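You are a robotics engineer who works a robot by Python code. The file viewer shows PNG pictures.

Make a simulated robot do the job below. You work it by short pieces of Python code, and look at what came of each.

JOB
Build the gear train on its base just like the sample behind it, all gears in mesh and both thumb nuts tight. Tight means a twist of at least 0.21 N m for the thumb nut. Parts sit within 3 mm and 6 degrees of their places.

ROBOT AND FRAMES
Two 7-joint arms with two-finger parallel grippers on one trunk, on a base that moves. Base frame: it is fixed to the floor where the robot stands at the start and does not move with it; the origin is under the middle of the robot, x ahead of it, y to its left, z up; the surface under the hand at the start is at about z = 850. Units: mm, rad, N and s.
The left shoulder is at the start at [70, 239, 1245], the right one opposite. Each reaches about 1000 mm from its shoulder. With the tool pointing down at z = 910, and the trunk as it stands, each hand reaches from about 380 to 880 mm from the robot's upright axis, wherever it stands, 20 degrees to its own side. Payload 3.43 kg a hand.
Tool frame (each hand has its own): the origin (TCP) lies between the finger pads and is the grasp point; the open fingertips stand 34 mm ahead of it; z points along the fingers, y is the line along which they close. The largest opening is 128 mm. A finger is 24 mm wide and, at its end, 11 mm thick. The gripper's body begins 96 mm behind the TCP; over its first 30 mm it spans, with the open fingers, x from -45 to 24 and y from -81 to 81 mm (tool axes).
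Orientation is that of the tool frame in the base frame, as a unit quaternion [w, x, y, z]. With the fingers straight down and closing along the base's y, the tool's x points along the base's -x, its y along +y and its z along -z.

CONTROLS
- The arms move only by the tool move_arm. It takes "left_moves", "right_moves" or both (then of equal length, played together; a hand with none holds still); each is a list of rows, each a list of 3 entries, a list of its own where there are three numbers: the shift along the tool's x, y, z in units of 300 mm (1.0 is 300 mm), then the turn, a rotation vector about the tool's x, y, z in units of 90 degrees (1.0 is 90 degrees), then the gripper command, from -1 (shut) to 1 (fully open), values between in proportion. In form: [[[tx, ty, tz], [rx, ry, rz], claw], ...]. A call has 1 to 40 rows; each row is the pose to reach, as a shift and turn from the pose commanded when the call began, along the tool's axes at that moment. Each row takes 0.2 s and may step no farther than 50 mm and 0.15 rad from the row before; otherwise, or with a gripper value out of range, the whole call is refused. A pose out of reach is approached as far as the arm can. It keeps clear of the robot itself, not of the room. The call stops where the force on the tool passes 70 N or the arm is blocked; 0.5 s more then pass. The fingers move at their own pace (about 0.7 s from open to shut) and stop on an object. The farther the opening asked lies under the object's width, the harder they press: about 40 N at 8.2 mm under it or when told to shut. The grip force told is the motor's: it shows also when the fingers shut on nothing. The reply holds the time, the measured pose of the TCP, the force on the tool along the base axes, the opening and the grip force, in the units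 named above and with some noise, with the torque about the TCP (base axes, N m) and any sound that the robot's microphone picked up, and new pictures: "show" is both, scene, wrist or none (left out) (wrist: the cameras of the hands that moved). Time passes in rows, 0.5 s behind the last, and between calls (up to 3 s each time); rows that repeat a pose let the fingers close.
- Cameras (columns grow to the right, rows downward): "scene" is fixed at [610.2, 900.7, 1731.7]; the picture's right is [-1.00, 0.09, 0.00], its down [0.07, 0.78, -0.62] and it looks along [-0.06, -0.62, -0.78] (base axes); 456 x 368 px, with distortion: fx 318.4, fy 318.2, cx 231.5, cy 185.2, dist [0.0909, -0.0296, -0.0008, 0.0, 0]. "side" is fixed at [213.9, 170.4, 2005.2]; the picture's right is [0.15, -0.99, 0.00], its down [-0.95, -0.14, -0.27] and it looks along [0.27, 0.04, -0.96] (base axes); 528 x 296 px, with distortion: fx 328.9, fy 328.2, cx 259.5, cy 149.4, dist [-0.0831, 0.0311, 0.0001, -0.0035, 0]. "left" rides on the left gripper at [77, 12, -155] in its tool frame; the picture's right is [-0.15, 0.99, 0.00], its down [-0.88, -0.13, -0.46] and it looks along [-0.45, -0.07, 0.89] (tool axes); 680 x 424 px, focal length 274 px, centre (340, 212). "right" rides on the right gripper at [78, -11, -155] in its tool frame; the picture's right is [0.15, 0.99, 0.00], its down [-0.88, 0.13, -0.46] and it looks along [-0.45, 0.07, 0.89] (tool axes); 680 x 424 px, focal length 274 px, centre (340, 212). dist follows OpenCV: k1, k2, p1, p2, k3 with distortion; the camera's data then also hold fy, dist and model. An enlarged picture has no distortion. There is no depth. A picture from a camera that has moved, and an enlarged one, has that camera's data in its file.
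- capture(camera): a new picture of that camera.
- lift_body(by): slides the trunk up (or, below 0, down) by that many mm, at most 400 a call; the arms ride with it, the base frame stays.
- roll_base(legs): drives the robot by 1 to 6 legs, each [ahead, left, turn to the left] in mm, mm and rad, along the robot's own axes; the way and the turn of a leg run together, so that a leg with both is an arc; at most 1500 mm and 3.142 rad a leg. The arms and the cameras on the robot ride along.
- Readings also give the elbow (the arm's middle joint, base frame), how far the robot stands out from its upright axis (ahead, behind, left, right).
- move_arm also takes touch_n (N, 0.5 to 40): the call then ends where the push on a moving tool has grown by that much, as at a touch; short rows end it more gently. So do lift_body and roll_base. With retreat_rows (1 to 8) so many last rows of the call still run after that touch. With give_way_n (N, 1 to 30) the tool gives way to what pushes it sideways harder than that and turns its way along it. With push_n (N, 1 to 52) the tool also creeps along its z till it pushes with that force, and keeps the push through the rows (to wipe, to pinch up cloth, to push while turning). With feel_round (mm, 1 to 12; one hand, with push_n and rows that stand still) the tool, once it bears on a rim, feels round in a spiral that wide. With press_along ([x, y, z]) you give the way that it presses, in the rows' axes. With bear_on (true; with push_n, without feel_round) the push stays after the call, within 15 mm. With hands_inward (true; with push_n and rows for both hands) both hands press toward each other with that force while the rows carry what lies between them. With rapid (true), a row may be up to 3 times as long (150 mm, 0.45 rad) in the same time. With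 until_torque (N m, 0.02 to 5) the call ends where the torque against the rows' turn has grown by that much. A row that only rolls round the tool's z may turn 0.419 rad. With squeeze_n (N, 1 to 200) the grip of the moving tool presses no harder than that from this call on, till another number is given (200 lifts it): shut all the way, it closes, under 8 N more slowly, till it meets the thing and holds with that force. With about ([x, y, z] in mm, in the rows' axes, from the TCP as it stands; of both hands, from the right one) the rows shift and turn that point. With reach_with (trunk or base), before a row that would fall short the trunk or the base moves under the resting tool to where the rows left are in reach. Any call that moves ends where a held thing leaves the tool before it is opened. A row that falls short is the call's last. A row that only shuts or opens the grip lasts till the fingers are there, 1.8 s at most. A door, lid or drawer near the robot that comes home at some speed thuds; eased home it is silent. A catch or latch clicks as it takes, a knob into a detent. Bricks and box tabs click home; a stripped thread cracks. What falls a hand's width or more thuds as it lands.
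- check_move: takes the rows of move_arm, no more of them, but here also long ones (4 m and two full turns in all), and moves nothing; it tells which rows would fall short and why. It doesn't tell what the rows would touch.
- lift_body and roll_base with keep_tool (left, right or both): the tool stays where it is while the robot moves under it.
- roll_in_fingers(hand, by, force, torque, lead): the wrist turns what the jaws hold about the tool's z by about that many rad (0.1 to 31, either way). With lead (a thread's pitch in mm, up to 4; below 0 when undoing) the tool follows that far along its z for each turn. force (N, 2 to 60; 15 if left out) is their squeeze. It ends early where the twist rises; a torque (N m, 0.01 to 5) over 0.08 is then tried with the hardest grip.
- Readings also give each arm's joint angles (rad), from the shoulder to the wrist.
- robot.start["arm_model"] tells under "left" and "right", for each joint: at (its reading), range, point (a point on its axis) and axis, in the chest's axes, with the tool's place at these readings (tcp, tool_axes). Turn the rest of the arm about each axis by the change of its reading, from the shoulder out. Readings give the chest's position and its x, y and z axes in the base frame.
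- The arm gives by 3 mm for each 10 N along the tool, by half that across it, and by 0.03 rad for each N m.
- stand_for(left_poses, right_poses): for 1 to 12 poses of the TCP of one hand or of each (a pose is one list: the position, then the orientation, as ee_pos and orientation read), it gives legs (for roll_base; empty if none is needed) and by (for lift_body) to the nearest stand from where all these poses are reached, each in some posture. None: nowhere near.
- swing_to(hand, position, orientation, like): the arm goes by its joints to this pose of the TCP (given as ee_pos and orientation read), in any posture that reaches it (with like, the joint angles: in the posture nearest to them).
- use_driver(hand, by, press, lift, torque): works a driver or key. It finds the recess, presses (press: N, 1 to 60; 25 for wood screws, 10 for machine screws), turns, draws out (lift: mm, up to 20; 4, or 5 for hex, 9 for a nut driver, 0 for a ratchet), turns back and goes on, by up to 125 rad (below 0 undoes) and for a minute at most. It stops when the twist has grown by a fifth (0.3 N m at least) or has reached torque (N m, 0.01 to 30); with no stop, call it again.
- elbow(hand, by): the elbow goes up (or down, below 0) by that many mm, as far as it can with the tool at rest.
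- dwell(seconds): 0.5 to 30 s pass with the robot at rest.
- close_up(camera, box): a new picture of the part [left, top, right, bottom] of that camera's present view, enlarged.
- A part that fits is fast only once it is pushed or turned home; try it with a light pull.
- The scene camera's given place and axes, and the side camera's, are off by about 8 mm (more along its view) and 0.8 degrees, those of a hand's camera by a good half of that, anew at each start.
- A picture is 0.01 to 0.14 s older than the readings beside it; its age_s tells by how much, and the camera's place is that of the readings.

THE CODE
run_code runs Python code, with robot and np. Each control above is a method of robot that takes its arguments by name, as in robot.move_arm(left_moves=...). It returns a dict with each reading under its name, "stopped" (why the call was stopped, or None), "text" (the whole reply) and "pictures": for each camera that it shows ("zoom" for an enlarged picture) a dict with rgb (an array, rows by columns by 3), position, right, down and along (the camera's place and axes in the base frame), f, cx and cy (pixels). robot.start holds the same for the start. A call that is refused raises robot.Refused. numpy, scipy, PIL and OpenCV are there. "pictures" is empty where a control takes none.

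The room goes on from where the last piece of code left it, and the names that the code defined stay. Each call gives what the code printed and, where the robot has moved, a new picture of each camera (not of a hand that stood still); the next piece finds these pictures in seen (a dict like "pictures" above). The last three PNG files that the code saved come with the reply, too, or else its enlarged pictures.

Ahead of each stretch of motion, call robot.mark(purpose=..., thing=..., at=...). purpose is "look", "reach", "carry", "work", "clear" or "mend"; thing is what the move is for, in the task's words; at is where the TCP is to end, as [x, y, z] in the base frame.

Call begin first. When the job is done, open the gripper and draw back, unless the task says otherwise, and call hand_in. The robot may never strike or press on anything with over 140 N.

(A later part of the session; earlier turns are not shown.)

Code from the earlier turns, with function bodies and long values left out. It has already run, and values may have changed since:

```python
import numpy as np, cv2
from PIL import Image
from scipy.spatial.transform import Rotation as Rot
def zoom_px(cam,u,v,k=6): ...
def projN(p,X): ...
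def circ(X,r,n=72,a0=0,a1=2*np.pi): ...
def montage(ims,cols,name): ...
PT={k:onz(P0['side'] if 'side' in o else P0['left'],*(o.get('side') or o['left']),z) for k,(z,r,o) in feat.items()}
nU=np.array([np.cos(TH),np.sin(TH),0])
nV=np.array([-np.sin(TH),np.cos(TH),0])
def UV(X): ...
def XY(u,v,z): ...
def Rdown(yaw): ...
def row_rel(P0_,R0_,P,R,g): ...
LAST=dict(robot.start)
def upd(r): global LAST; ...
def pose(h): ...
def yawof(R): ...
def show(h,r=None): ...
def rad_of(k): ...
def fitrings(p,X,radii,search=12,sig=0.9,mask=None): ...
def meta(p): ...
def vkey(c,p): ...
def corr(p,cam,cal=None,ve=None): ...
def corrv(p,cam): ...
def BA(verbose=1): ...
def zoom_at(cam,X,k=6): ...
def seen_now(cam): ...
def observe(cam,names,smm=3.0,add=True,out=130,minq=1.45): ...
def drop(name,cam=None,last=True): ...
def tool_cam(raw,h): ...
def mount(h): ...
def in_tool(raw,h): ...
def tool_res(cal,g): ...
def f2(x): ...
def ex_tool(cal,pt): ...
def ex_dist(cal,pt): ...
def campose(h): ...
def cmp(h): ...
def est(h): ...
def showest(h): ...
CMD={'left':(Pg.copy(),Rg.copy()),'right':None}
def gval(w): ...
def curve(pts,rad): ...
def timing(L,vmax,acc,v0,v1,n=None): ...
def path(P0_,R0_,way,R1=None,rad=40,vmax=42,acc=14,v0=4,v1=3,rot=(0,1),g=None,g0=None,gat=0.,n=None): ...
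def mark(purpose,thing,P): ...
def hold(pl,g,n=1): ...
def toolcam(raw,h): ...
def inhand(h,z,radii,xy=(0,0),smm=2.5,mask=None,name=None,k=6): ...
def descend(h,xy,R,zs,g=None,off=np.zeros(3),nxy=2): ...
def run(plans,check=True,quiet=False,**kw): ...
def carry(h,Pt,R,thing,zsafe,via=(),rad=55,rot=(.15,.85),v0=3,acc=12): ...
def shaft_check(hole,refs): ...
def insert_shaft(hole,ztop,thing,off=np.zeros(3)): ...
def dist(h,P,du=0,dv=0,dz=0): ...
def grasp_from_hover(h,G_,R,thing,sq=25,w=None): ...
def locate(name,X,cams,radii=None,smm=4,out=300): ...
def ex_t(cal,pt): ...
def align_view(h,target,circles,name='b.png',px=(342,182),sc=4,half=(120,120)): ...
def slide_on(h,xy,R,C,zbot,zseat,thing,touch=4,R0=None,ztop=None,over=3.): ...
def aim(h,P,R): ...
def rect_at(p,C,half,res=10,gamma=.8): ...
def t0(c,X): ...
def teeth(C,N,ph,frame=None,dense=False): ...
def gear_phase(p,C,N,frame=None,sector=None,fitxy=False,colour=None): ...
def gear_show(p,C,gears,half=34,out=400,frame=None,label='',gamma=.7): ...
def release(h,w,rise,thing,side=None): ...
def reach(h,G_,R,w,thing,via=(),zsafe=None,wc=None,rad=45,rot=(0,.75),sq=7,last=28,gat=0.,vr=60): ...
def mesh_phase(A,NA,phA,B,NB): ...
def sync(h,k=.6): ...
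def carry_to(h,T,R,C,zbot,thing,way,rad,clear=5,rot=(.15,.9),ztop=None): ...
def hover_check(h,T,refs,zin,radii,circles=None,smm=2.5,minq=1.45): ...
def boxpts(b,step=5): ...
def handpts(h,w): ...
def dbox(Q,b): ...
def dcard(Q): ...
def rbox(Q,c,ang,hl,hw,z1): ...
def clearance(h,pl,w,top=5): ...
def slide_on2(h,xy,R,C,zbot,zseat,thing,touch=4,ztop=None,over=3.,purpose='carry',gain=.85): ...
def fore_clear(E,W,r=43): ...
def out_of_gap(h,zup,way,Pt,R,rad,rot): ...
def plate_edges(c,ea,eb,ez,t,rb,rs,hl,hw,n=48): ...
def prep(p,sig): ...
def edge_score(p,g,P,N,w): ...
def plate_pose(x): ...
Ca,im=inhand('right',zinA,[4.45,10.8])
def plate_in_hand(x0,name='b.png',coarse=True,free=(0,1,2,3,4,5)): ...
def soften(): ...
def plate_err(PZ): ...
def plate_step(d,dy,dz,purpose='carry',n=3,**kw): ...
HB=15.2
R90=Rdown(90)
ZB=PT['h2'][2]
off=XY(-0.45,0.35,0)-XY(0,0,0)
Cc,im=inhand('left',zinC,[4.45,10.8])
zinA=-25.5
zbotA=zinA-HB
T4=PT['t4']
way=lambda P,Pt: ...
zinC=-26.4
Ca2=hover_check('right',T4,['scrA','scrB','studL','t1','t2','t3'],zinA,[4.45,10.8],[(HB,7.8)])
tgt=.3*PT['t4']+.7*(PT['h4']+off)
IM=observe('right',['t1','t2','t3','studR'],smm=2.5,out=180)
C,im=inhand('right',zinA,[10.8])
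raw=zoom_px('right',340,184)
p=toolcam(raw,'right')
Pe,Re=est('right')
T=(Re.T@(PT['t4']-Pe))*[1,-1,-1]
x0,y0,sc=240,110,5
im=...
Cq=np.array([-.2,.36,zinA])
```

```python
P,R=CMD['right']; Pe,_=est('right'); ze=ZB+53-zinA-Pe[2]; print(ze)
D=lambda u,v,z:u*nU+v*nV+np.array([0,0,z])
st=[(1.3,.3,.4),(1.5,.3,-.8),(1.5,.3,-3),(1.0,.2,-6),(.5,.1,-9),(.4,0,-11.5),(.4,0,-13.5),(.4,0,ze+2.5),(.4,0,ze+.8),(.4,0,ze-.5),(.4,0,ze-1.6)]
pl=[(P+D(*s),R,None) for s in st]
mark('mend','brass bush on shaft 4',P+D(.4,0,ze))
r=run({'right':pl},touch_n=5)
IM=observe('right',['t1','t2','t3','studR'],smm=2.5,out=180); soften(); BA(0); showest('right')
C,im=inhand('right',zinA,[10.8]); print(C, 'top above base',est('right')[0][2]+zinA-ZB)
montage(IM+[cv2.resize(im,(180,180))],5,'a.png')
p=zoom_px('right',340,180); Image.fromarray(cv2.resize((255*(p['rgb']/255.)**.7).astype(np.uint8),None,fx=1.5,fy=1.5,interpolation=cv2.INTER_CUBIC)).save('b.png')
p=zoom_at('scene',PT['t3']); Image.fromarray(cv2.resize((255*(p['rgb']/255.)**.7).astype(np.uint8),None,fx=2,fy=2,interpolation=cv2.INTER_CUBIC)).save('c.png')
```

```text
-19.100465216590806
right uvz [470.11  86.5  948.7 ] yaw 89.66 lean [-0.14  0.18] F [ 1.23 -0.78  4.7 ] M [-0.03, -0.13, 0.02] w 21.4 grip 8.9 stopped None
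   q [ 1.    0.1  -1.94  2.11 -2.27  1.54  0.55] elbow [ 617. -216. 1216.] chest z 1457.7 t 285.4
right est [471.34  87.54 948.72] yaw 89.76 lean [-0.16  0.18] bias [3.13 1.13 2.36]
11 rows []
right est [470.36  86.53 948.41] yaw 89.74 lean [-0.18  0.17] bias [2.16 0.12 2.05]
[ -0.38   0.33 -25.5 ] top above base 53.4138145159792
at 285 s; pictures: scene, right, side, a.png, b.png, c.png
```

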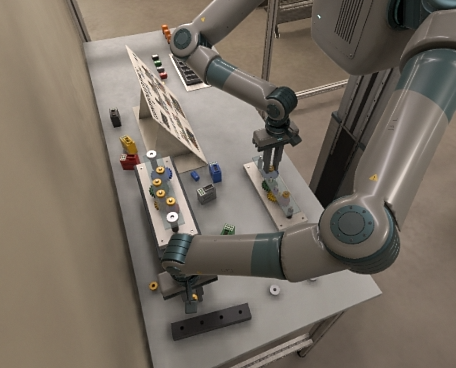

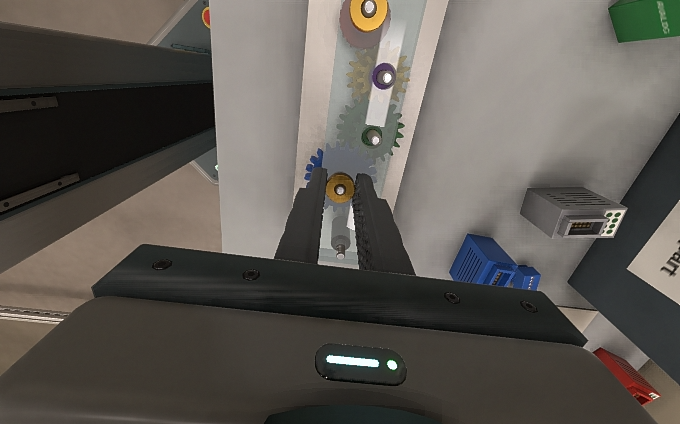

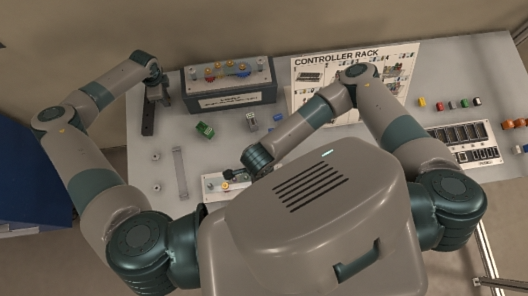

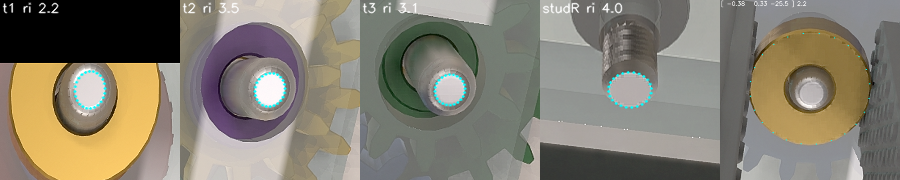

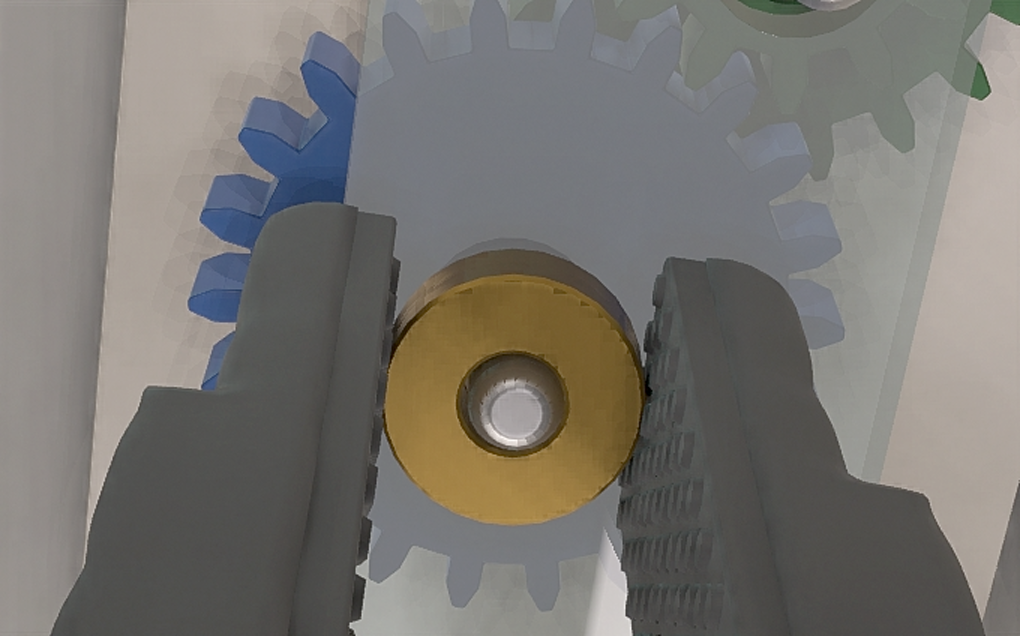

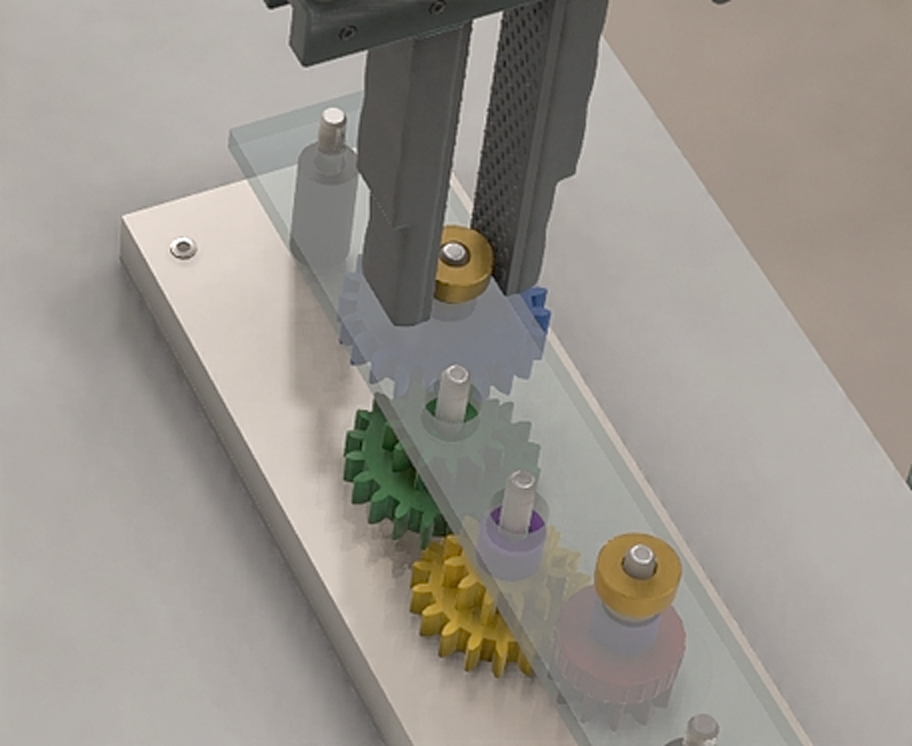

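```python
P,R=CMD['right']
pl=[(P+[0,0,1.5],R,gval(34)),(P+[0,0,3],R,gval(34))]
mark('clear','brass bush on shaft 4',pl[-1][0]); r=run({'right':pl})
IM=observe('right',['t2','t3','studR'],smm=2.5,out=180); soften(); BA(0); showest('right')
p=zoom_px('right',340,180); Image.fromarray(cv2.resize((255*(p['rgb']/255.)**.7).astype(np.uint8),None,fx=1.5,fy=1.5,interpolation=cv2.INTER_CUBIC)).save('b.png')
p=zoom_at('scene',PT['t3']); Image.fromarray(cv2.resize((255*(p['rgb']/255.)**.7).astype(np.uint8),None,fx=2,fy=2,interpolation=cv2.INTER_CUBIC)).save('c.png')
for n,k in [('b4','h4'),('b1','h1')]:
    Cs,ims=locate(n,PT[k]+off+[0,0,53],['right','scene'],radii=[10.8],smm=3)
    IM+= [cv2.resize(i,(180,180)) for i in ims]
montage(IM,7,'a.png')
```

```text
right uvz [468.49  87.4  949.  ] yaw 89.66 lean [-0.16  0.02] F [-0.59  0.49 -0.8 ] M [0.0, 0.0, -0.01] w 34.5 grip 0.1 stopped None
   q [ 1.    0.1  -1.93  2.11 -2.27  1.54  0.55] elbow [ 624. -212. 1216.] chest z 1457.5 t 286.2
right est [469.65  88.81 948.96] yaw 89.63 lean [-0.2  -0.07] bias [ 1.44  2.4  -0.4 ]
2 rows []
right est [470.08  87.87 949.28] yaw 89.65 lean [-0.19 -0.09] bias [ 1.88  1.46 -0.08]
   b4 right [469.73  87.83 922.45] q 3.0
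   b4 scene [469.17  88.17 922.45] q 1.5
  tri [469.55  88.33 923.05] [0.28, 0.28]
   b1 right [469.72 198.95 922.48] q 3.0
   b1 scene [470.17 199.11 922.48] q 1.7
  tri [469.86 198.95 922.08] [0.14, 0.14]
at 286 s; pictures: scene, right, side, b.png, c.png, a.png
```

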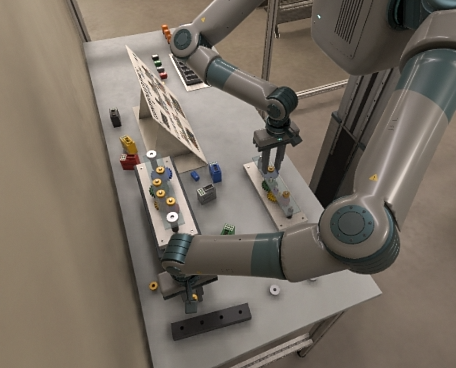

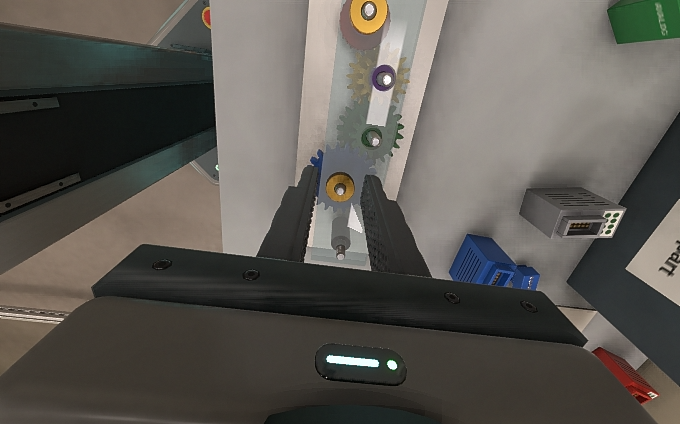

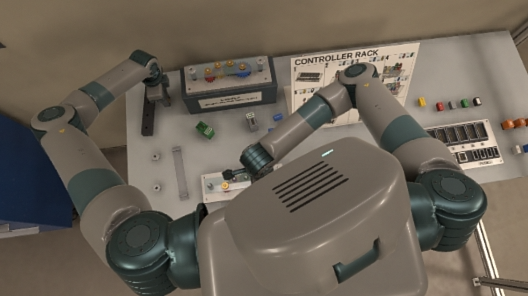

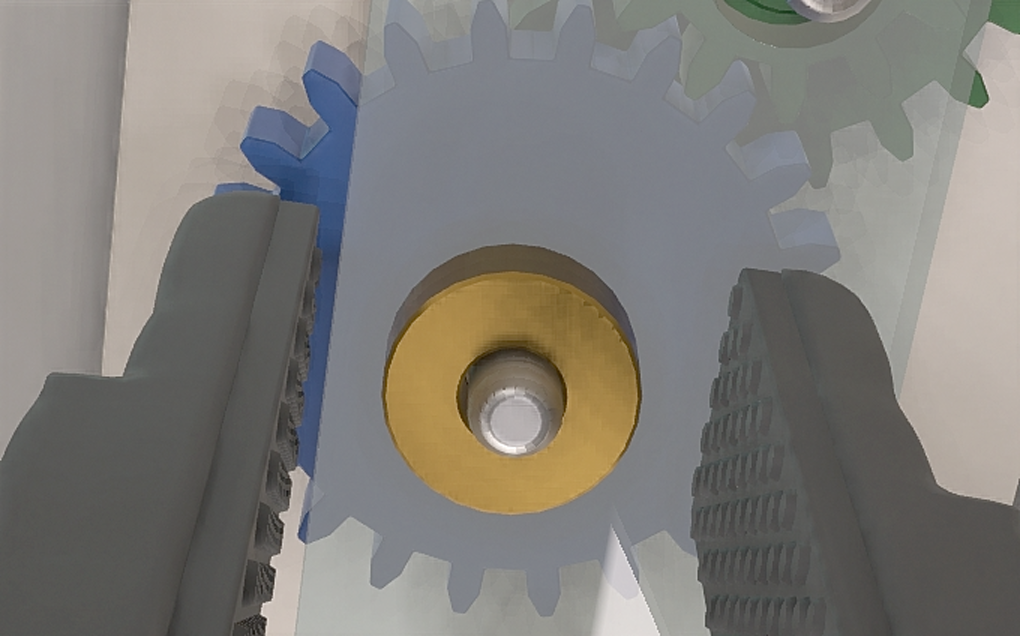

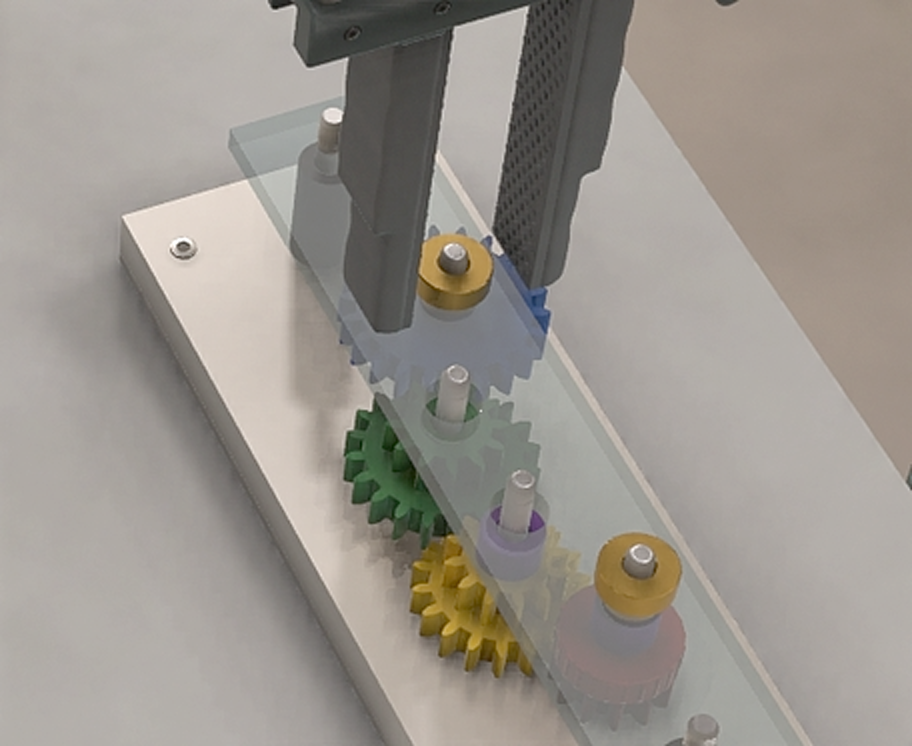

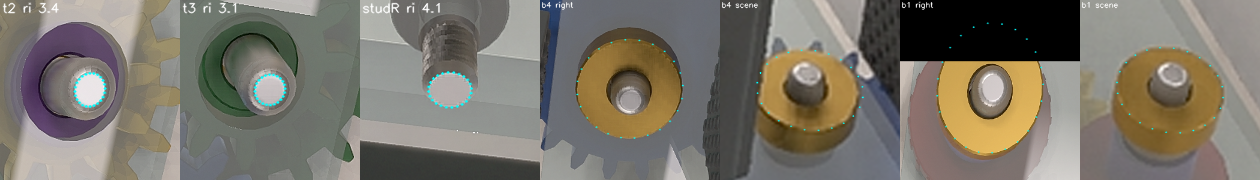

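```python
for k in ['t2','t3']:
    Cs,ims=locate(k,PT[k],['right','scene'],smm=2.5); print('PT',UV(PT[k]))
off=D(-.3,.7,0)
P,R=CMD['right']
park=XY(520,-270,985)
pl=path(P,R,[P+[0,0,40],XY(525,-130,990),park],R90,rad=[16,80],acc=10,v0=3,v1=4,g=gval(60),gat=.25)
print(clearance('right',pl,60,3))
mark('clear','brass bush on shaft 4',park); r=run({'right':pl})
zbotC=zinC-HB
P,R0=CMD['left']; T2=PT['t2']
Pt=np.r_[T2[:2],T2[2]-zbotC+5]
way=lambda P,Pt:[np.r_[P[:2],965],XY(640,372,985),np.r_[Pt[:2],986]]
pl=path(P,R0,way(P,Pt)+[Pt],R90,rad=[50,90,10],acc=10,v0=3,v1=1)
print(clearance('left',pl,22,3))
r=carry_to('left',T2,R90,Cc,zbotC,'brass bush for shaft 2',way,[50,90,10],clear=5)
Cc2=hover_check('left',T2,['scrA','scrB','studL','t3'],zinC,[4.45,10.8],[(HB,7.8)])
```

```text
t2 right [487.77 165.3  927.07] q 3.4
   t2 scene [488.39 163.95 927.07] q 1.3
  tri [488.19 164.84 927.64] [0.69, 0.69]
PT [487.76 165.28 927.07]
   t3 right [488.32 127.1  927.26] q 2.9
   t3 scene [488.63 125.78 927.26] q 1.3
  tri [488.61 126.75 927.85] [0.59, 0.59]
PT [488.14 126.59 927.26]
[(('fing', 'blumod'), 77.4, 5), (('fing', 'card'), 115.5, 9), (('fing', 'grymod'), 138.3, 3)]
right uvz [ 521.7  -270.73  984.9 ] yaw 89.66 lean [-0.04  0.25] F [-0.44 -0.08 -0.4 ] M [0.01, -0.01, 0.03] w 60.5 grip 0.1 stopped None
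   q [ 1.24  1.1  -2.09  2.39 -2.31  1.17 -0.09] elbow [ 467. -571. 1372.] chest z 1457.4 t 289.9
right est [ 521.7  -269.72  984.65] yaw 89.65 lean [-0.14  0.17] bias [ 1.7   0.28 -0.35]
13 rows []
[(('fing', 'holder'), 33.3, 0), (('side', 'ped'), 37.9, 0), (('side', 'sbase'), 54.4, 0)]
left uvz [485.92 166.52 974.3 ] yaw 89.91 lean [-0.14  0.18] F [ 0.7 -0.1 -0.6] M [-0.01, -0.01, 0.07] w 21.2 grip 9.7 stopped None
   q [ 0.89  0.61 -1.77  2.4   0.76 -1.61  0.27] elbow [ 550.  496. 1222.] chest z 1459.2 t 293.4
left est [486.23 166.64 973.83] yaw 89.94 lean [-0.13  0.15] bias [-1.13  1.24  0.16]
16 rows []
left est [486.25 167.1  974.31] yaw 89.95 lean [0.02 0.03] bias [-1.11  1.7   0.64]
in hand [ -0.54  -0.65 -26.4 ]
target in tool [ -1.84  -1.49 -47.24]
at 293 s; pictures: scene, right, left, side, a.png, b.png
```

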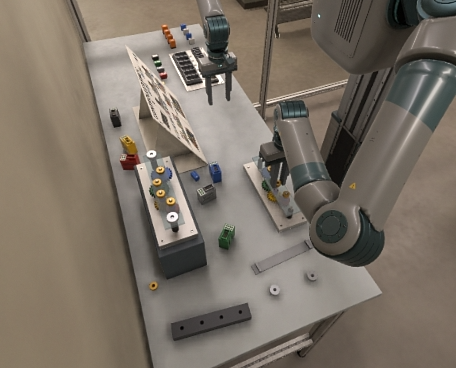

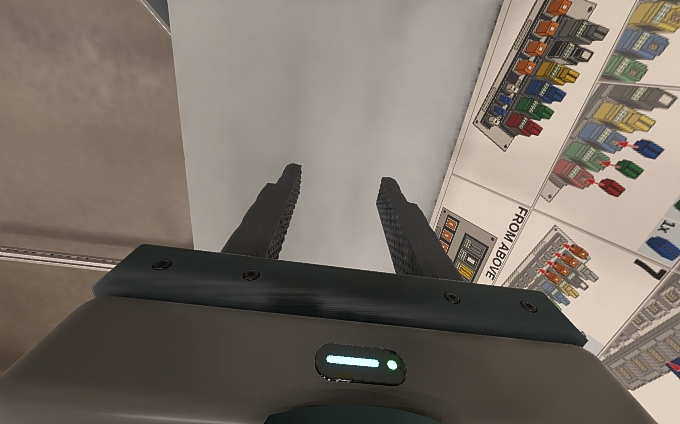

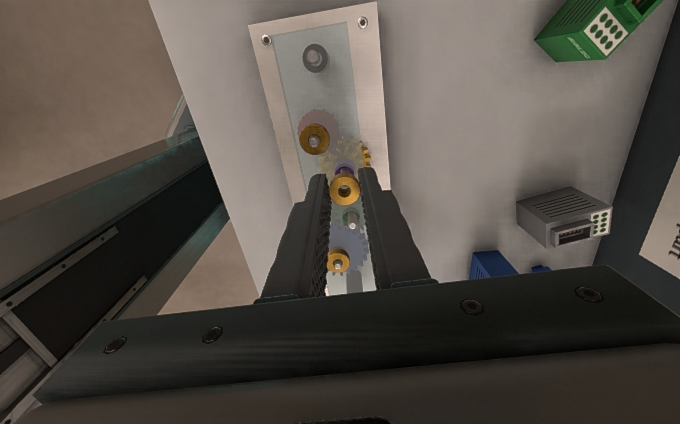

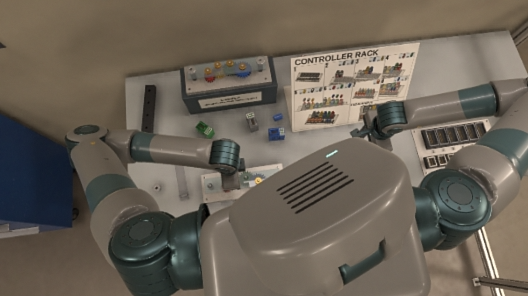

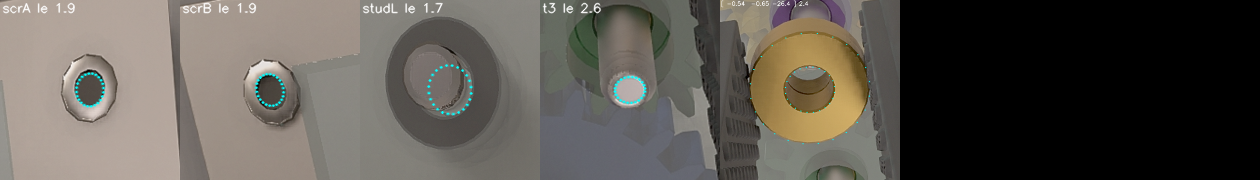

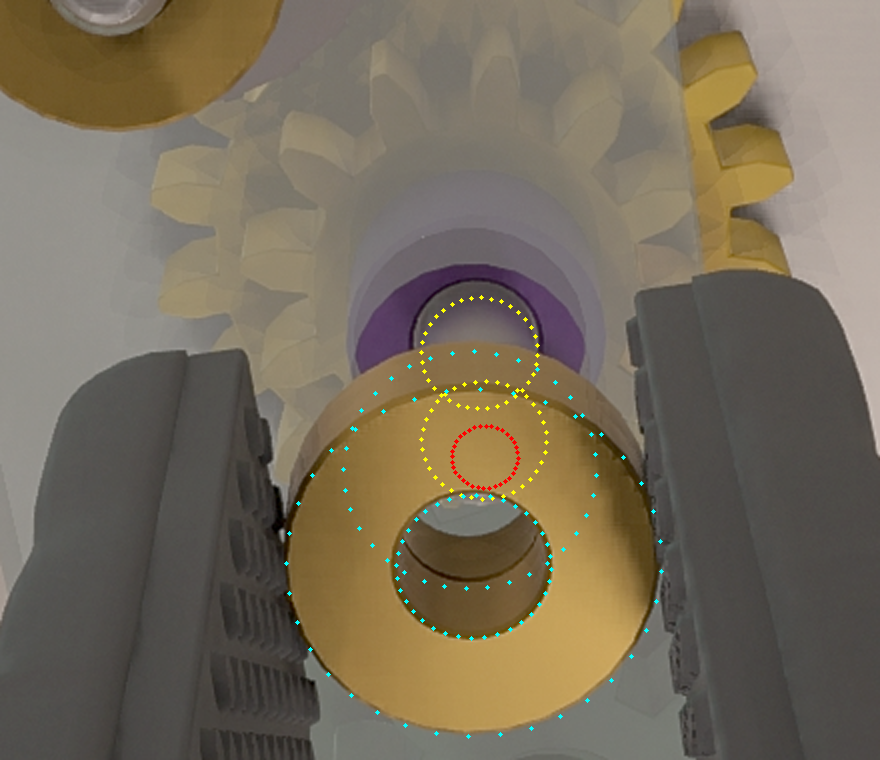

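```python
drop('studL','left'); soften(); BA(0); showest('left')
tgt=.6*PT['t2']+.4*(PT['h2']+off); print(UV(tgt))
e=slide_on2('left',tgt,R90,Cc2,zbotC,ZB+53-HB,'brass bush on shaft 2',touch=4,over=1.2,gain=.7)
IM=observe('left',['scrA','scrB','t3'],smm=2.5,out=180); soften(); BA(0); showest('left')
C,im=inhand('left',zinC,[10.8]); print(C, 'top above base',est('left')[0][2]+zinC-ZB)
montage(IM+[cv2.resize(im,(180,180))],5,'a.png')
p=zoom_px('left',342,180); Image.fromarray(cv2.resize((255*(p['rgb']/255.)**.7).astype(np.uint8),None,fx=1.5,fy=1.5,interpolation=cv2.INTER_CUBIC)).save('b.png')
p=zoom_at('scene',PT['t2']); Image.fromarray(cv2.resize((255*(p['rgb']/255.)**.7).astype(np.uint8),None,fx=2,fy=2,interpolation=cv2.INTER_CUBIC)).save('c.png')
```

```text
left est [486.59 166.76 973.98] yaw 90.00 lean [-0.08  0.16] bias [-0.77  1.36  0.31]
[487.66 165.57 904.03]
side error [ 0.47 -0.76]
left uvz [486.8  165.94 948.9 ] yaw 89.91 lean [-0.14  0.18] F [ 0.   0.  -0.5] M [0.04, 0.01, -0.03] w 21.2 grip 10.1 stopped stopped in row 10 (left hand): the force on the tool changed by as much as was asked; the commanded pose now lies on the row's line, as far along as the tool got
   q [ 0.86  0.61 -1.79  2.34  0.72 -1.57  0.24] elbow [ 543.  498. 1213.] chest z 1459.2 t 296.1
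left est [488.3  164.44 948.3 ] yaw 89.95 lean [-0.07  0.24] bias [ 0.61 -0.43 -0.3 ]
10 rows []
seat error -0.3
left est [487.29 165.13 949.02] yaw 90.03 lean [-0.08  0.3 ] bias [-0.4   0.26  0.42]
[ -0.1   -0.61 -26.4 ] top above base 53.121398700167674
at 296 s; pictures: scene, left, side, a.png, b.png, c.png
```

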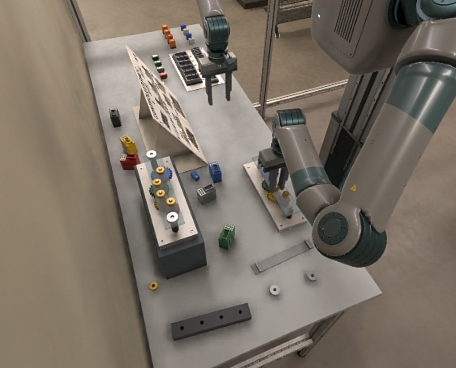

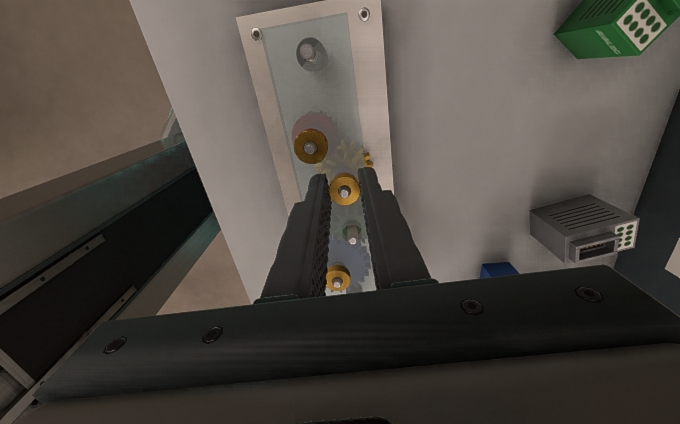

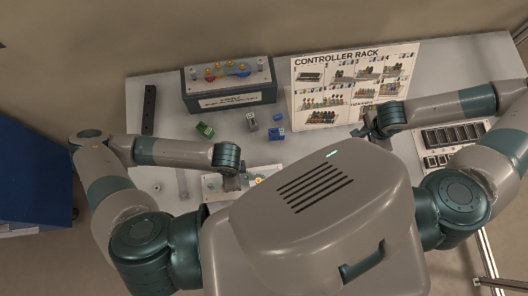

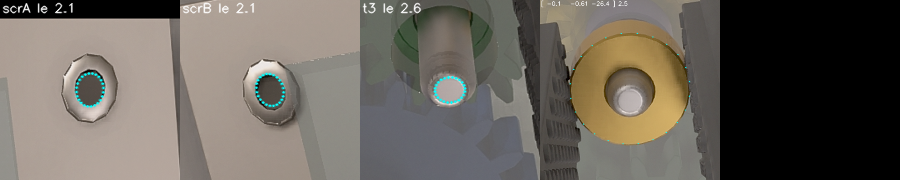

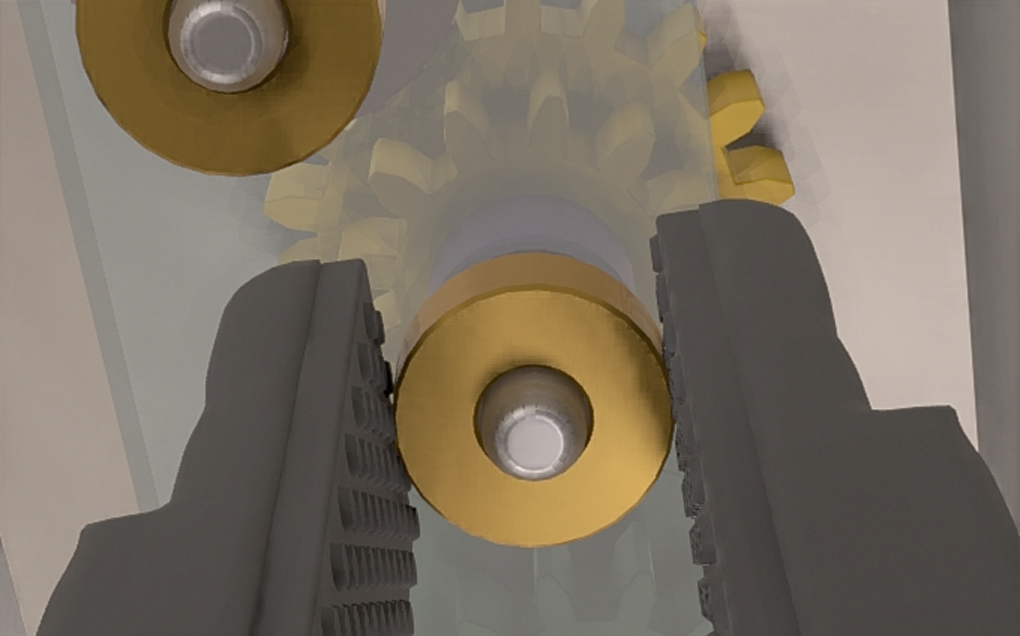

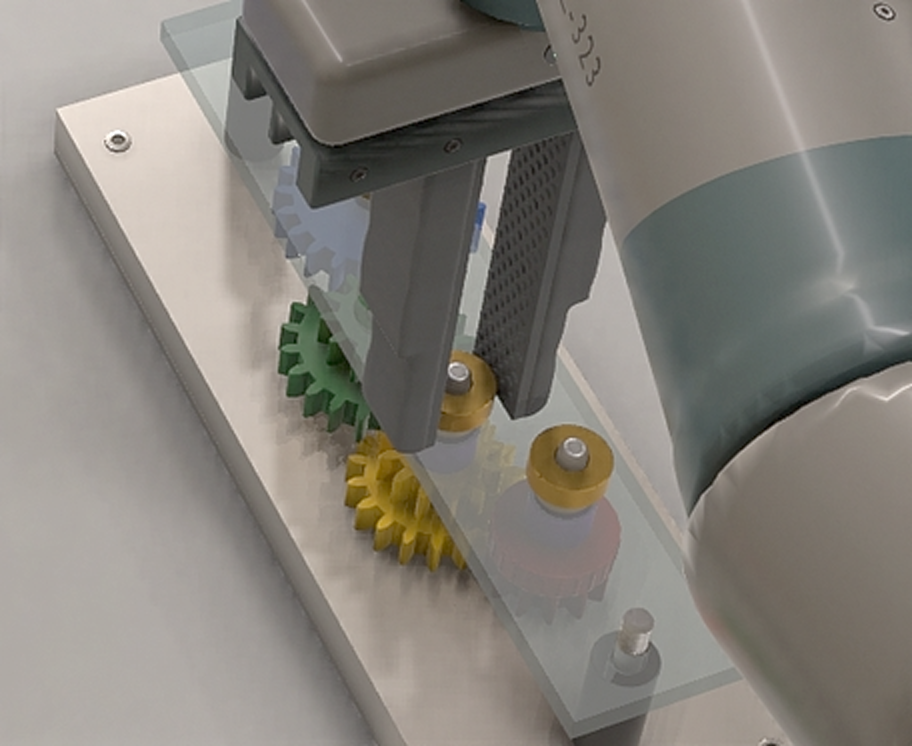

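```python
def Rlean(yaw,tilt):
    """wrist leans toward the camera's side (tool +x) by tilt degrees"""
    R=Rdown(yaw); return R@Rot.from_rotvec([0,-np.radians(tilt),0]).as_matrix()
R=Rlean(180,10); print(UV(R[:,2]*100),UV(R[:,0]*100))
B=PT['bushD']; print(UV(B))
res=[]
for yaw in range(100,240,10):
    for tilt in [0,3,6,9,12,16,20,25,30]:
        for xo in [0,3]:
            R=Rlean(yaw,tilt); Gc=B+[0,0,-4]; G=Gc-R@np.array([xo,0,30.5])
            c=clearance('left',[(G,R)],32,3); res.append((c[0][1],yaw,tilt,xo,c))
res.sort(key=lambda t:-t[0])
for t in res[:25]: print(t)
print()
for t in [t for t in res if t[2]<=12][:12]: print(t)
```

```text
[ 17.36   0.   -98.48] [-98.48  -0.   -17.36]
[925.48 309.71 864.39]
(7.9, 190, 3, 0, [(('body', 'ped'), 7.9, 0), (('wrist', 'wall'), 9.0, 0), (('side', 'wall'), 10.7, 0)])
(6.7, 180, 3, 0, [(('body', 'ped'), 6.7, 0), (('wrist', 'wall'), 9.2, 0), (('side', 'wall'), 13.9, 0)])
(6.2, 180, 3, 3, [(('wrist', 'wall'), 6.2, 0), (('body', 'ped'), 9.7, 0), (('side', 'wall'), 10.9, 0)])
(6.0, 190, 3, 3, [(('wrist', 'wall'), 6.0, 0), (('side', 'wall'), 7.7, 0), (('body', 'ped'), 10.8, 0)])
(4.5, 110, 30, 0, [(('body', 'wall'), 4.5, 0), (('fing', 'ped'), 5.2, 0), (('fing', 'wall'), 22.5, 0)])
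(4.2, 190, 6, 3, [(('body', 'ped'), 4.2, 0), (('body', 'sbase'), 13.7, 0), (('side', 'wall'), 14.6, 0)])
(4.0, 120, 30, 0, [(('fing', 'ped'), 4.0, 0), (('body', 'ped'), 12.5, 0), (('body', 'wall'), 16.1, 0)])
(4.0, 120, 30, 3, [(('fing', 'ped'), 4.0, 0), (('body', 'ped'), 10.2, 0), (('body', 'wall'), 14.8, 0)])
(3.6, 110, 30, 3, [(('body', 'wall'), 3.6, 0), (('fing', 'ped'), 5.2, 0), (('fing', 'wall'), 21.6, 0)])
(3.2, 120, 25, 0, [(('body', 'ped'), 3.2, 0), (('fing', 'ped'), 3.9, 0), (('body', 'wall'), 10.7, 0)])
(3.0, 200, 3, 3, [(('cam', 'stop'), 3.0, 0), (('wrist', 'wall'), 5.5, 0), (('side', 'wall'), 5.9, 0)])
(2.8, 180, 6, 3, [(('body', 'ped'), 2.8, 0), (('body', 'sbase'), 9.6, 0), (('fing', 'ped'), 15.3, 0)])
(1.9, 200, 3, 0, [(('cam', 'stop'), 1.9, 0), (('body', 'ped'), 7.4, 0), (('wrist', 'wall'), 8.3, 0)])
(1.3, 190, 6, 0, [(('body', 'ped'), 1.3, 0), (('body', 'sbase'), 10.7, 0), (('fing', 'ped'), 15.5, 0)])
(0.8, 110, 25, 0, [(('body', 'wall'), 0.8, 0), (('fing', 'ped'), 5.2, 0), (('body', 'ped'), 15.9, 0)])
(0.8, 120, 25, 3, [(('body', 'ped'), 0.8, 0), (('fing', 'ped'), 3.8, 0), (('body', 'wall'), 9.4, 0)])
(-0.1, 110, 25, 3, [(('body', 'wall'), -0.1, 0), (('fing', 'ped'), 5.2, 0), (('body', 'ped'), 13.4, 0)])
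(-0.2, 180, 6, 0, [(('body', 'ped'), -0.2, 0), (('body', 'sbase'), 6.6, 0), (('fing', 'ped'), 12.3, 0)])
(-0.9, 200, 6, 3, [(('cam', 'stop'), -0.9, 0), (('body', 'ped'), 3.6, 0), (('side', 'wall'), 12.5, 0)])
(-1.2, 130, 30, 0, [(('body', 'ped'), -1.2, 0), (('fing', 'ped'), 1.3, 0), (('side', 'ped'), 16.3, 0)])
(-1.2, 170, 3, 3, [(('body', 'ped'), -1.2, 0), (('wrist', 'wall'), 6.0, 0), (('body', 'sbase'), 6.7, 0)])
(-1.8, 200, 6, 0, [(('cam', 'stop'), -1.8, 0), (('body', 'ped'), 0.7, 0), (('body', 'sbase'), 12.9, 0)])
(-2.4, 190, 9, 3, [(('body', 'ped'), -2.4, 0), (('body', 'sbase'), 5.9, 0), (('fing', 'ped'), 12.0, 0)])
(-2.5, 120, 20, 0, [(('body', 'ped'), -2.5, 0), (('fing', 'ped'), 3.8, 0), (('body', 'wall'), 5.2, 0)])
(-2.9, 110, 20, 0, [(('body', 'wall'), -2.9, 0), (('fing', 'ped'), 5.2, 0), (('body', 'ped'), 5.6, 0)])

(7.9, 190, 3, 0, [(('body', 'ped'), 7.9, 0), (('wrist', 'wall'), 9.0, 0), (('side', 'wall'), 10.7, 0)])
(6.7, 180, 3, 0, [(('body', 'ped'), 6.7, 0), (('wrist', 'wall'), 9.2, 0), (('side', 'wall'), 13.9, 0)])
(6.2, 180, 3, 3, [(('wrist', 'wall'), 6.2, 0), (('body', 'ped'), 9.7, 0), (('side', 'wall'), 10.9, 0)])
(6.0, 190, 3, 3, [(('wrist', 'wall'), 6.0, 0), (('side', 'wall'), 7.7, 0), (('body', 'ped'), 10.8, 0)])
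(4.2, 190, 6, 3, [(('body', 'ped'), 4.2, 0), (('body', 'sbase'), 13.7, 0), (('side', 'wall'), 14.6, 0)])
(3.0, 200, 3, 3, [(('cam', 'stop'), 3.0, 0), (('wrist', 'wall'), 5.5, 0), (('side', 'wall'), 5.9, 0)])
(2.8, 180, 6, 3, [(('body', 'ped'), 2.8, 0), (('body', 'sbase'), 9.6, 0), (('fing', 'ped'), 15.3, 0)])
(1.9, 200, 3, 0, [(('cam', 'stop'), 1.9, 0), (('body', 'ped'), 7.4, 0), (('wrist', 'wall'), 8.3, 0)])
(1.3, 190, 6, 0, [(('body', 'ped'), 1.3, 0), (('body', 'sbase'), 10.7, 0), (('fing', 'ped'), 15.5, 0)])
(-0.2, 180, 6, 0, [(('body', 'ped'), -0.2, 0), (('body', 'sbase'), 6.6, 0), (('fing', 'ped'), 12.3, 0)])
(-0.9, 200, 6, 3, [(('cam', 'stop'), -0.9, 0), (('body', 'ped'), 3.6, 0), (('side', 'wall'), 12.5, 0)])
(-1.2, 170, 3, 3, [(('body', 'ped'), -1.2, 0), (('wrist', 'wall'), 6.0, 0), (('body', 'sbase'), 6.7, 0)])
at 296 s; pictures: none, as the robot has not moved
```

```python
def chest():
    return np.array(LAST['chest position']),np.array([LAST['chest x'],LAST['chest y'],LAST['chest z']]).T if 'chest x' in LAST else None
print([k for k in LAST.keys()])
Pe,Re=est('left'); Wc=Pe-Re[:,2]*236
ims=[]
for c in ['scene','side']:
    raw=zoom_at(c,Wc,k=5); p=corr(raw,c)
    d=Wc-p['position']; d/=np.linalg.norm(d); e1=np.cross(d,[0,0,1]);e1/=np.linalg.norm(e1);e2=np.cross(d,e1)
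    im=cv2.resize((255*(raw['rgb']/255.)**.7).astype(np.uint8),None,fx=1.5,fy=1.5,interpolation=cv2.INTER_CUBIC)
    for r_,col in [(45,(255,255,0)),(57,(255,0,0))]:
        a=np.linspace(0,2*np.pi,60)[:,None]
        for q in projN(p,Wc+r_*(np.cos(a)*e1+np.sin(a)*e2))*1.5: cv2.circle(im,(int(q[0]),int(q[1])),2,col,-1)
    Image.fromarray(im).save('a.png' if c=='scene' else 'b.png')
Pr,Rr=est('right'); Wc=Pr-Rr[:,2]*236
raw=zoom_at('side',Wc,k=5); p=corr(raw,'side')
d=Wc-p['position']; d/=np.linalg.norm(d); e1=np.cross(d,[0,0,1]);e1/=np.linalg.norm(e1);e2=np.cross(d,e1)
im=cv2.resize((255*(raw['rgb']/255.)**.7).astype(np.uint8),None,fx=1.5,fy=1.5,interpolation=cv2.INTER_CUBIC)
for r_,col in [(45,(255,255,0)),(57,(255,0,0))]:
    a=np.linspace(0,2*np.pi,60)[:,None]
    for q in projN(p,Wc+r_*(np.cos(a)*e1+np.sin(a)*e2))*1.5: cv2.circle(im,(int(q[0]),int(q[1])),2,col,-1)
Image.fromarray(im).save('c.png')
```

```text
['stopped', 'text', 'time', 'left_ee_pos', 'left_orientation', 'left_contact_force', 'left_moment', 'left_gripper_width', 'left_finger_force', 'left_joint angles', 'left_elbow', 'right_ee_pos', 'right_orientation', 'right_contact_force', 'right_moment', 'right_gripper_width', 'right_finger_force', 'right_joint angles', 'right_elbow', "left joints allow a turn about the tool's z of", 'trunk travel left (down, up)', 'robot x, y, heading', 'stands out', 'chest position', 'chest axes', 'stopped in row 10 (left hand)', 'pictures']
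at 296 s; pictures: a.png, b.png, c.png
```

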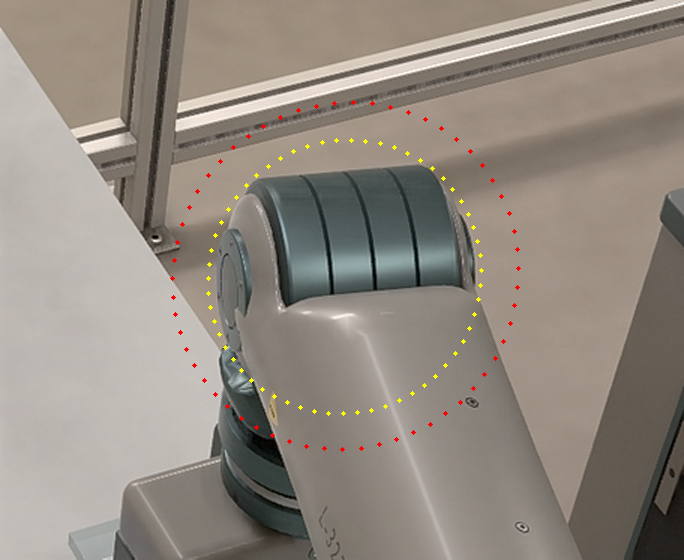

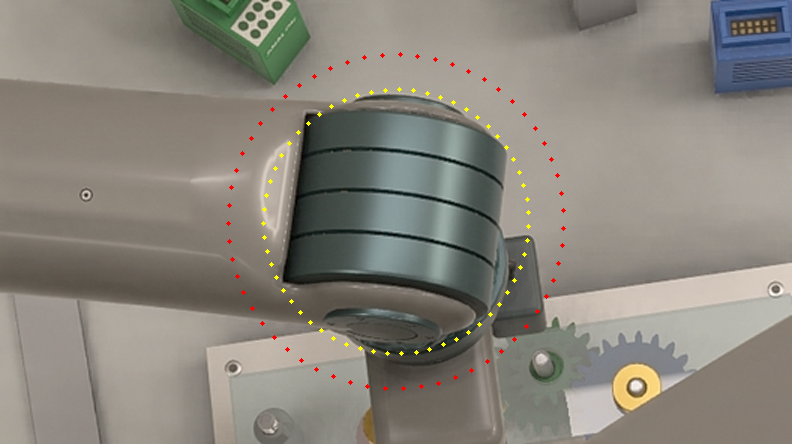

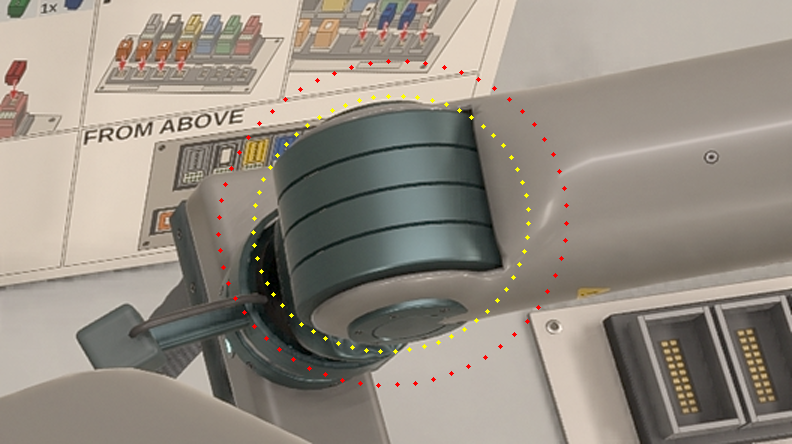

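```python
def lines_on(raw,cam,segs,name,sc=1.5,gamma=.55):
    p=corr(raw,cam); im=cv2.resize((255*(raw['rgb']/255.)**gamma).astype(np.uint8),None,fx=sc,fy=sc,interpolation=cv2.INTER_CUBIC)
    for A,B,col,n in segs:
        X=np.linspace(XY(*A),XY(*B),n)
        for q in projN(p,X)*sc:
            if abs(q).max()<5000: cv2.circle(im,(int(q[0]),int(q[1])),1,col,-1)
    Image.fromarray(im).save(name)
raw=robot.close_up(camera='side',box=[0,60,176,159])['pictures']['zoom']
lines_on(raw,'side',[((977.5,400,0),(977.5,1800,0),(255,0,0),70),((968.5,0,849.3),(968.5,600,849.3),(0,255,0),50),((957.5,400,0),(957.5,1800,0),(255,255,0),70)],'a.png',2)
raw=zoom_at('scene',XY(888,301,930),k=4)
lines_on(raw,'scene',[((888,301,849),(888,301,990),(255,0,0),20),((770,301,990),(888,301,990),(255,0,0),20),((888,-25,990),(888,301,990),(255,0,0),40),((879,-5,1010),(879,283,1010),(0,255,0),40),((779,283,1010),(879,283,1010),(0,255,0),20),((968.5,0,849.3),(968.5,600,849.3),(0,255,255),60)],'b.png',2)
```

```text
at 296 s; pictures: a.png, b.png
```

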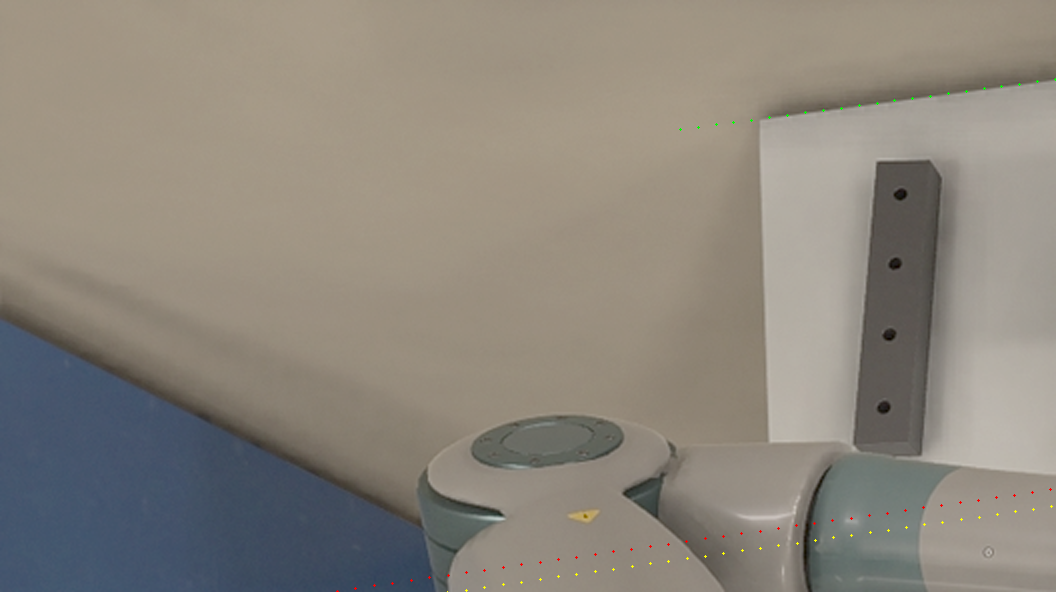

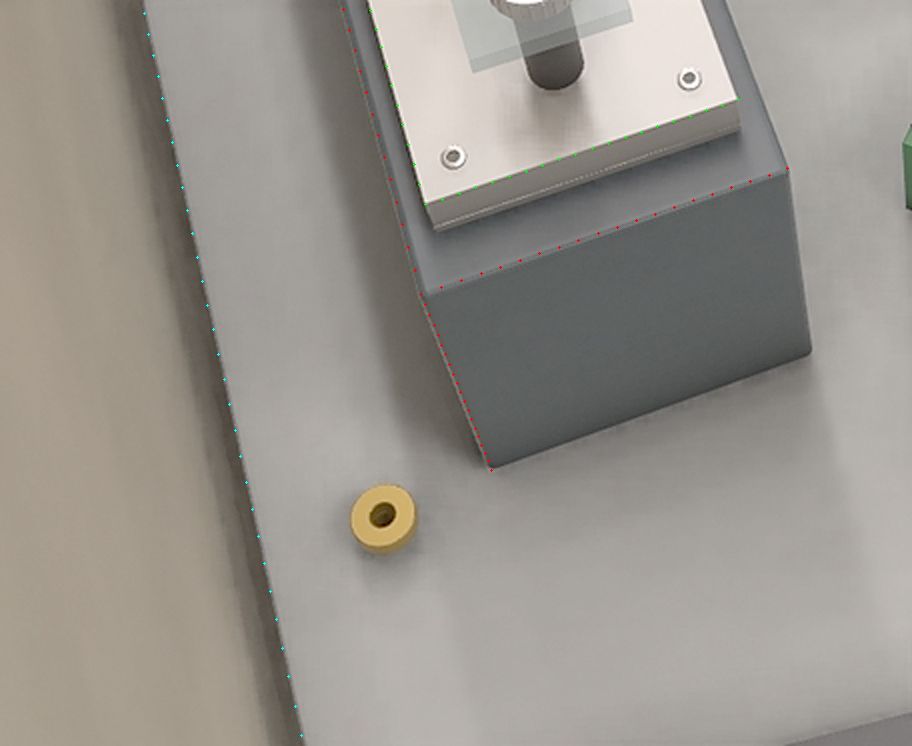

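```python
_hp=handpts
def handpts(h,w):
    d=_hp(h,w); a=np.linspace(0,2*np.pi,40)
    d['wrist']=np.array([[r*np.cos(t),r*np.sin(t),z] for t in a for z,r in((-200,40),(-220,45),(-236,47),(-255,44),(-277,25))]); return d
RD=Rlean(182,1.); B=PT['bushD']
GD=B+[0,0,-4]-RD@np.array([-4.,0,31.]); print(UV(GD))
E=XY(916,368,922)
P,R0=CMD['left']; P1=P+[0,0,24]
pl=path(P1,R0,[XY(660,372,990),XY(860,400,960),E],RD,rad=[110,50],acc=10,v1=2,rot=(.1,.85),g=gval(34))
print(len(pl),clearance('left',pl,34,5))
pl2=path(E,RD,[np.r_[GD[:2],912],GD],RD,rad=8,vmax=5,acc=3,v0=2,v1=1)
print(len(pl2),clearance('left',pl2,34,6))
rows=[row_rel(*CMD['left'],P_,R_,gval(34)) for P_,R_,_ in [(P1,R0,None)]+pl+pl2[::3]+[pl2[-1]]]
c=robot.check_move(left_moves=rows); print(c['text'])
print(LAST["left joints allow a turn about the tool's z of"])
```

```text
[920.94 309.55 891.32]
25 [(('side', 'wall'), 17.5, 24), (('wrist', 'wall'), 18.7, 24), (('body', 'sbase'), 23.9, 24), (('flange', 'wall'), 26.2, 24), (('body', 'ped'), 28.0, 24)]
17 [(('body', 'ped'), 7.6, 15), (('side', 'wall'), 12.6, 13), (('wrist', 'wall'), 13.7, 13), (('body', 'sbase'), 15.8, 3), (('fing', 'ped'), 18.7, 6), (('flange', 'wall'), 21.2, 13)]
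every row is in reach
[3.84, -3.316]
at 296 s; pictures: scene, side
```

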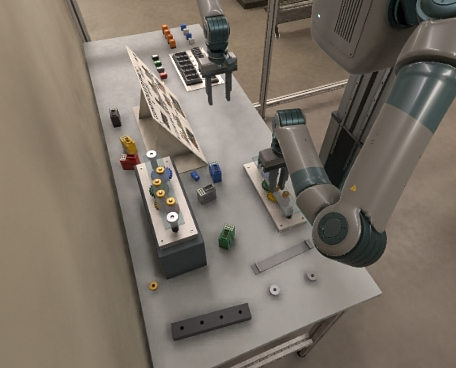

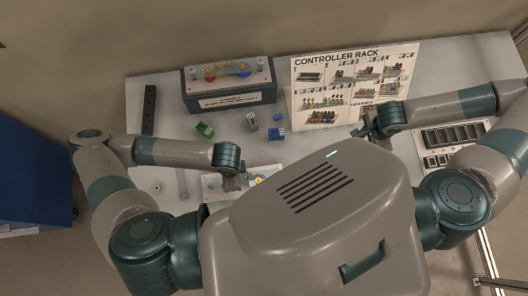

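```python
release('left',34,24,'brass bush on shaft 2')
P,R0=CMD['left']
pl=path(P,R0,[XY(660,372,990),XY(860,400,960),E],RD,rad=[110,50],acc=10,v1=2,rot=(.03,.9),g=gval(34))
print(len(pl),clearance('left',pl,34,4))
mark('reach','brass bush for shaft 3',GD); r=run({'left':pl})
IM=observe('left',['bushD'],smm=3,out=200); BA(0); showest('left'); montage(IM,1,'a.png')
raw=zoom_at('scene',est('left')[0]+[0,0,120],k=3)
lines_on(raw,'scene',[((968.5,368,850),(968.5,368,1200),(255,0,0),36),((977.5,368,850),(977.5,368,1200),(0,255,0),36)],'b.png',2)
```

```text
4 rows []
22 [(('side', 'wall'), 17.5, 21), (('wrist', 'wall'), 18.7, 21), (('body', 'sbase'), 23.9, 21), (('flange', 'wall'), 26.2, 21)]
left uvz [917.11 367.82 923.5 ] yaw 181.93 lean [0.6  0.15] F [ 1.02 -0.09  0.8 ] M [0.0, 0.0, 0.01] w 34.4 grip 0.1 stopped None
   q [ 1.06  0.53 -1.36  0.93  1.24 -1.25  0.45] elbow [ 607.  465. 1276.] chest z 1458.6 t 302.4
left est [917.54 367.8  922.96] yaw 181.98 lean [0.7  0.03] bias [ 1.54 -0.2   0.96]
22 rows []
left est [917.57 368.13 922.87] yaw 181.99 lean [0.7  0.04] bias [1.57 0.13 0.87]
at 302 s; pictures: scene, left, side, a.png, b.png
```

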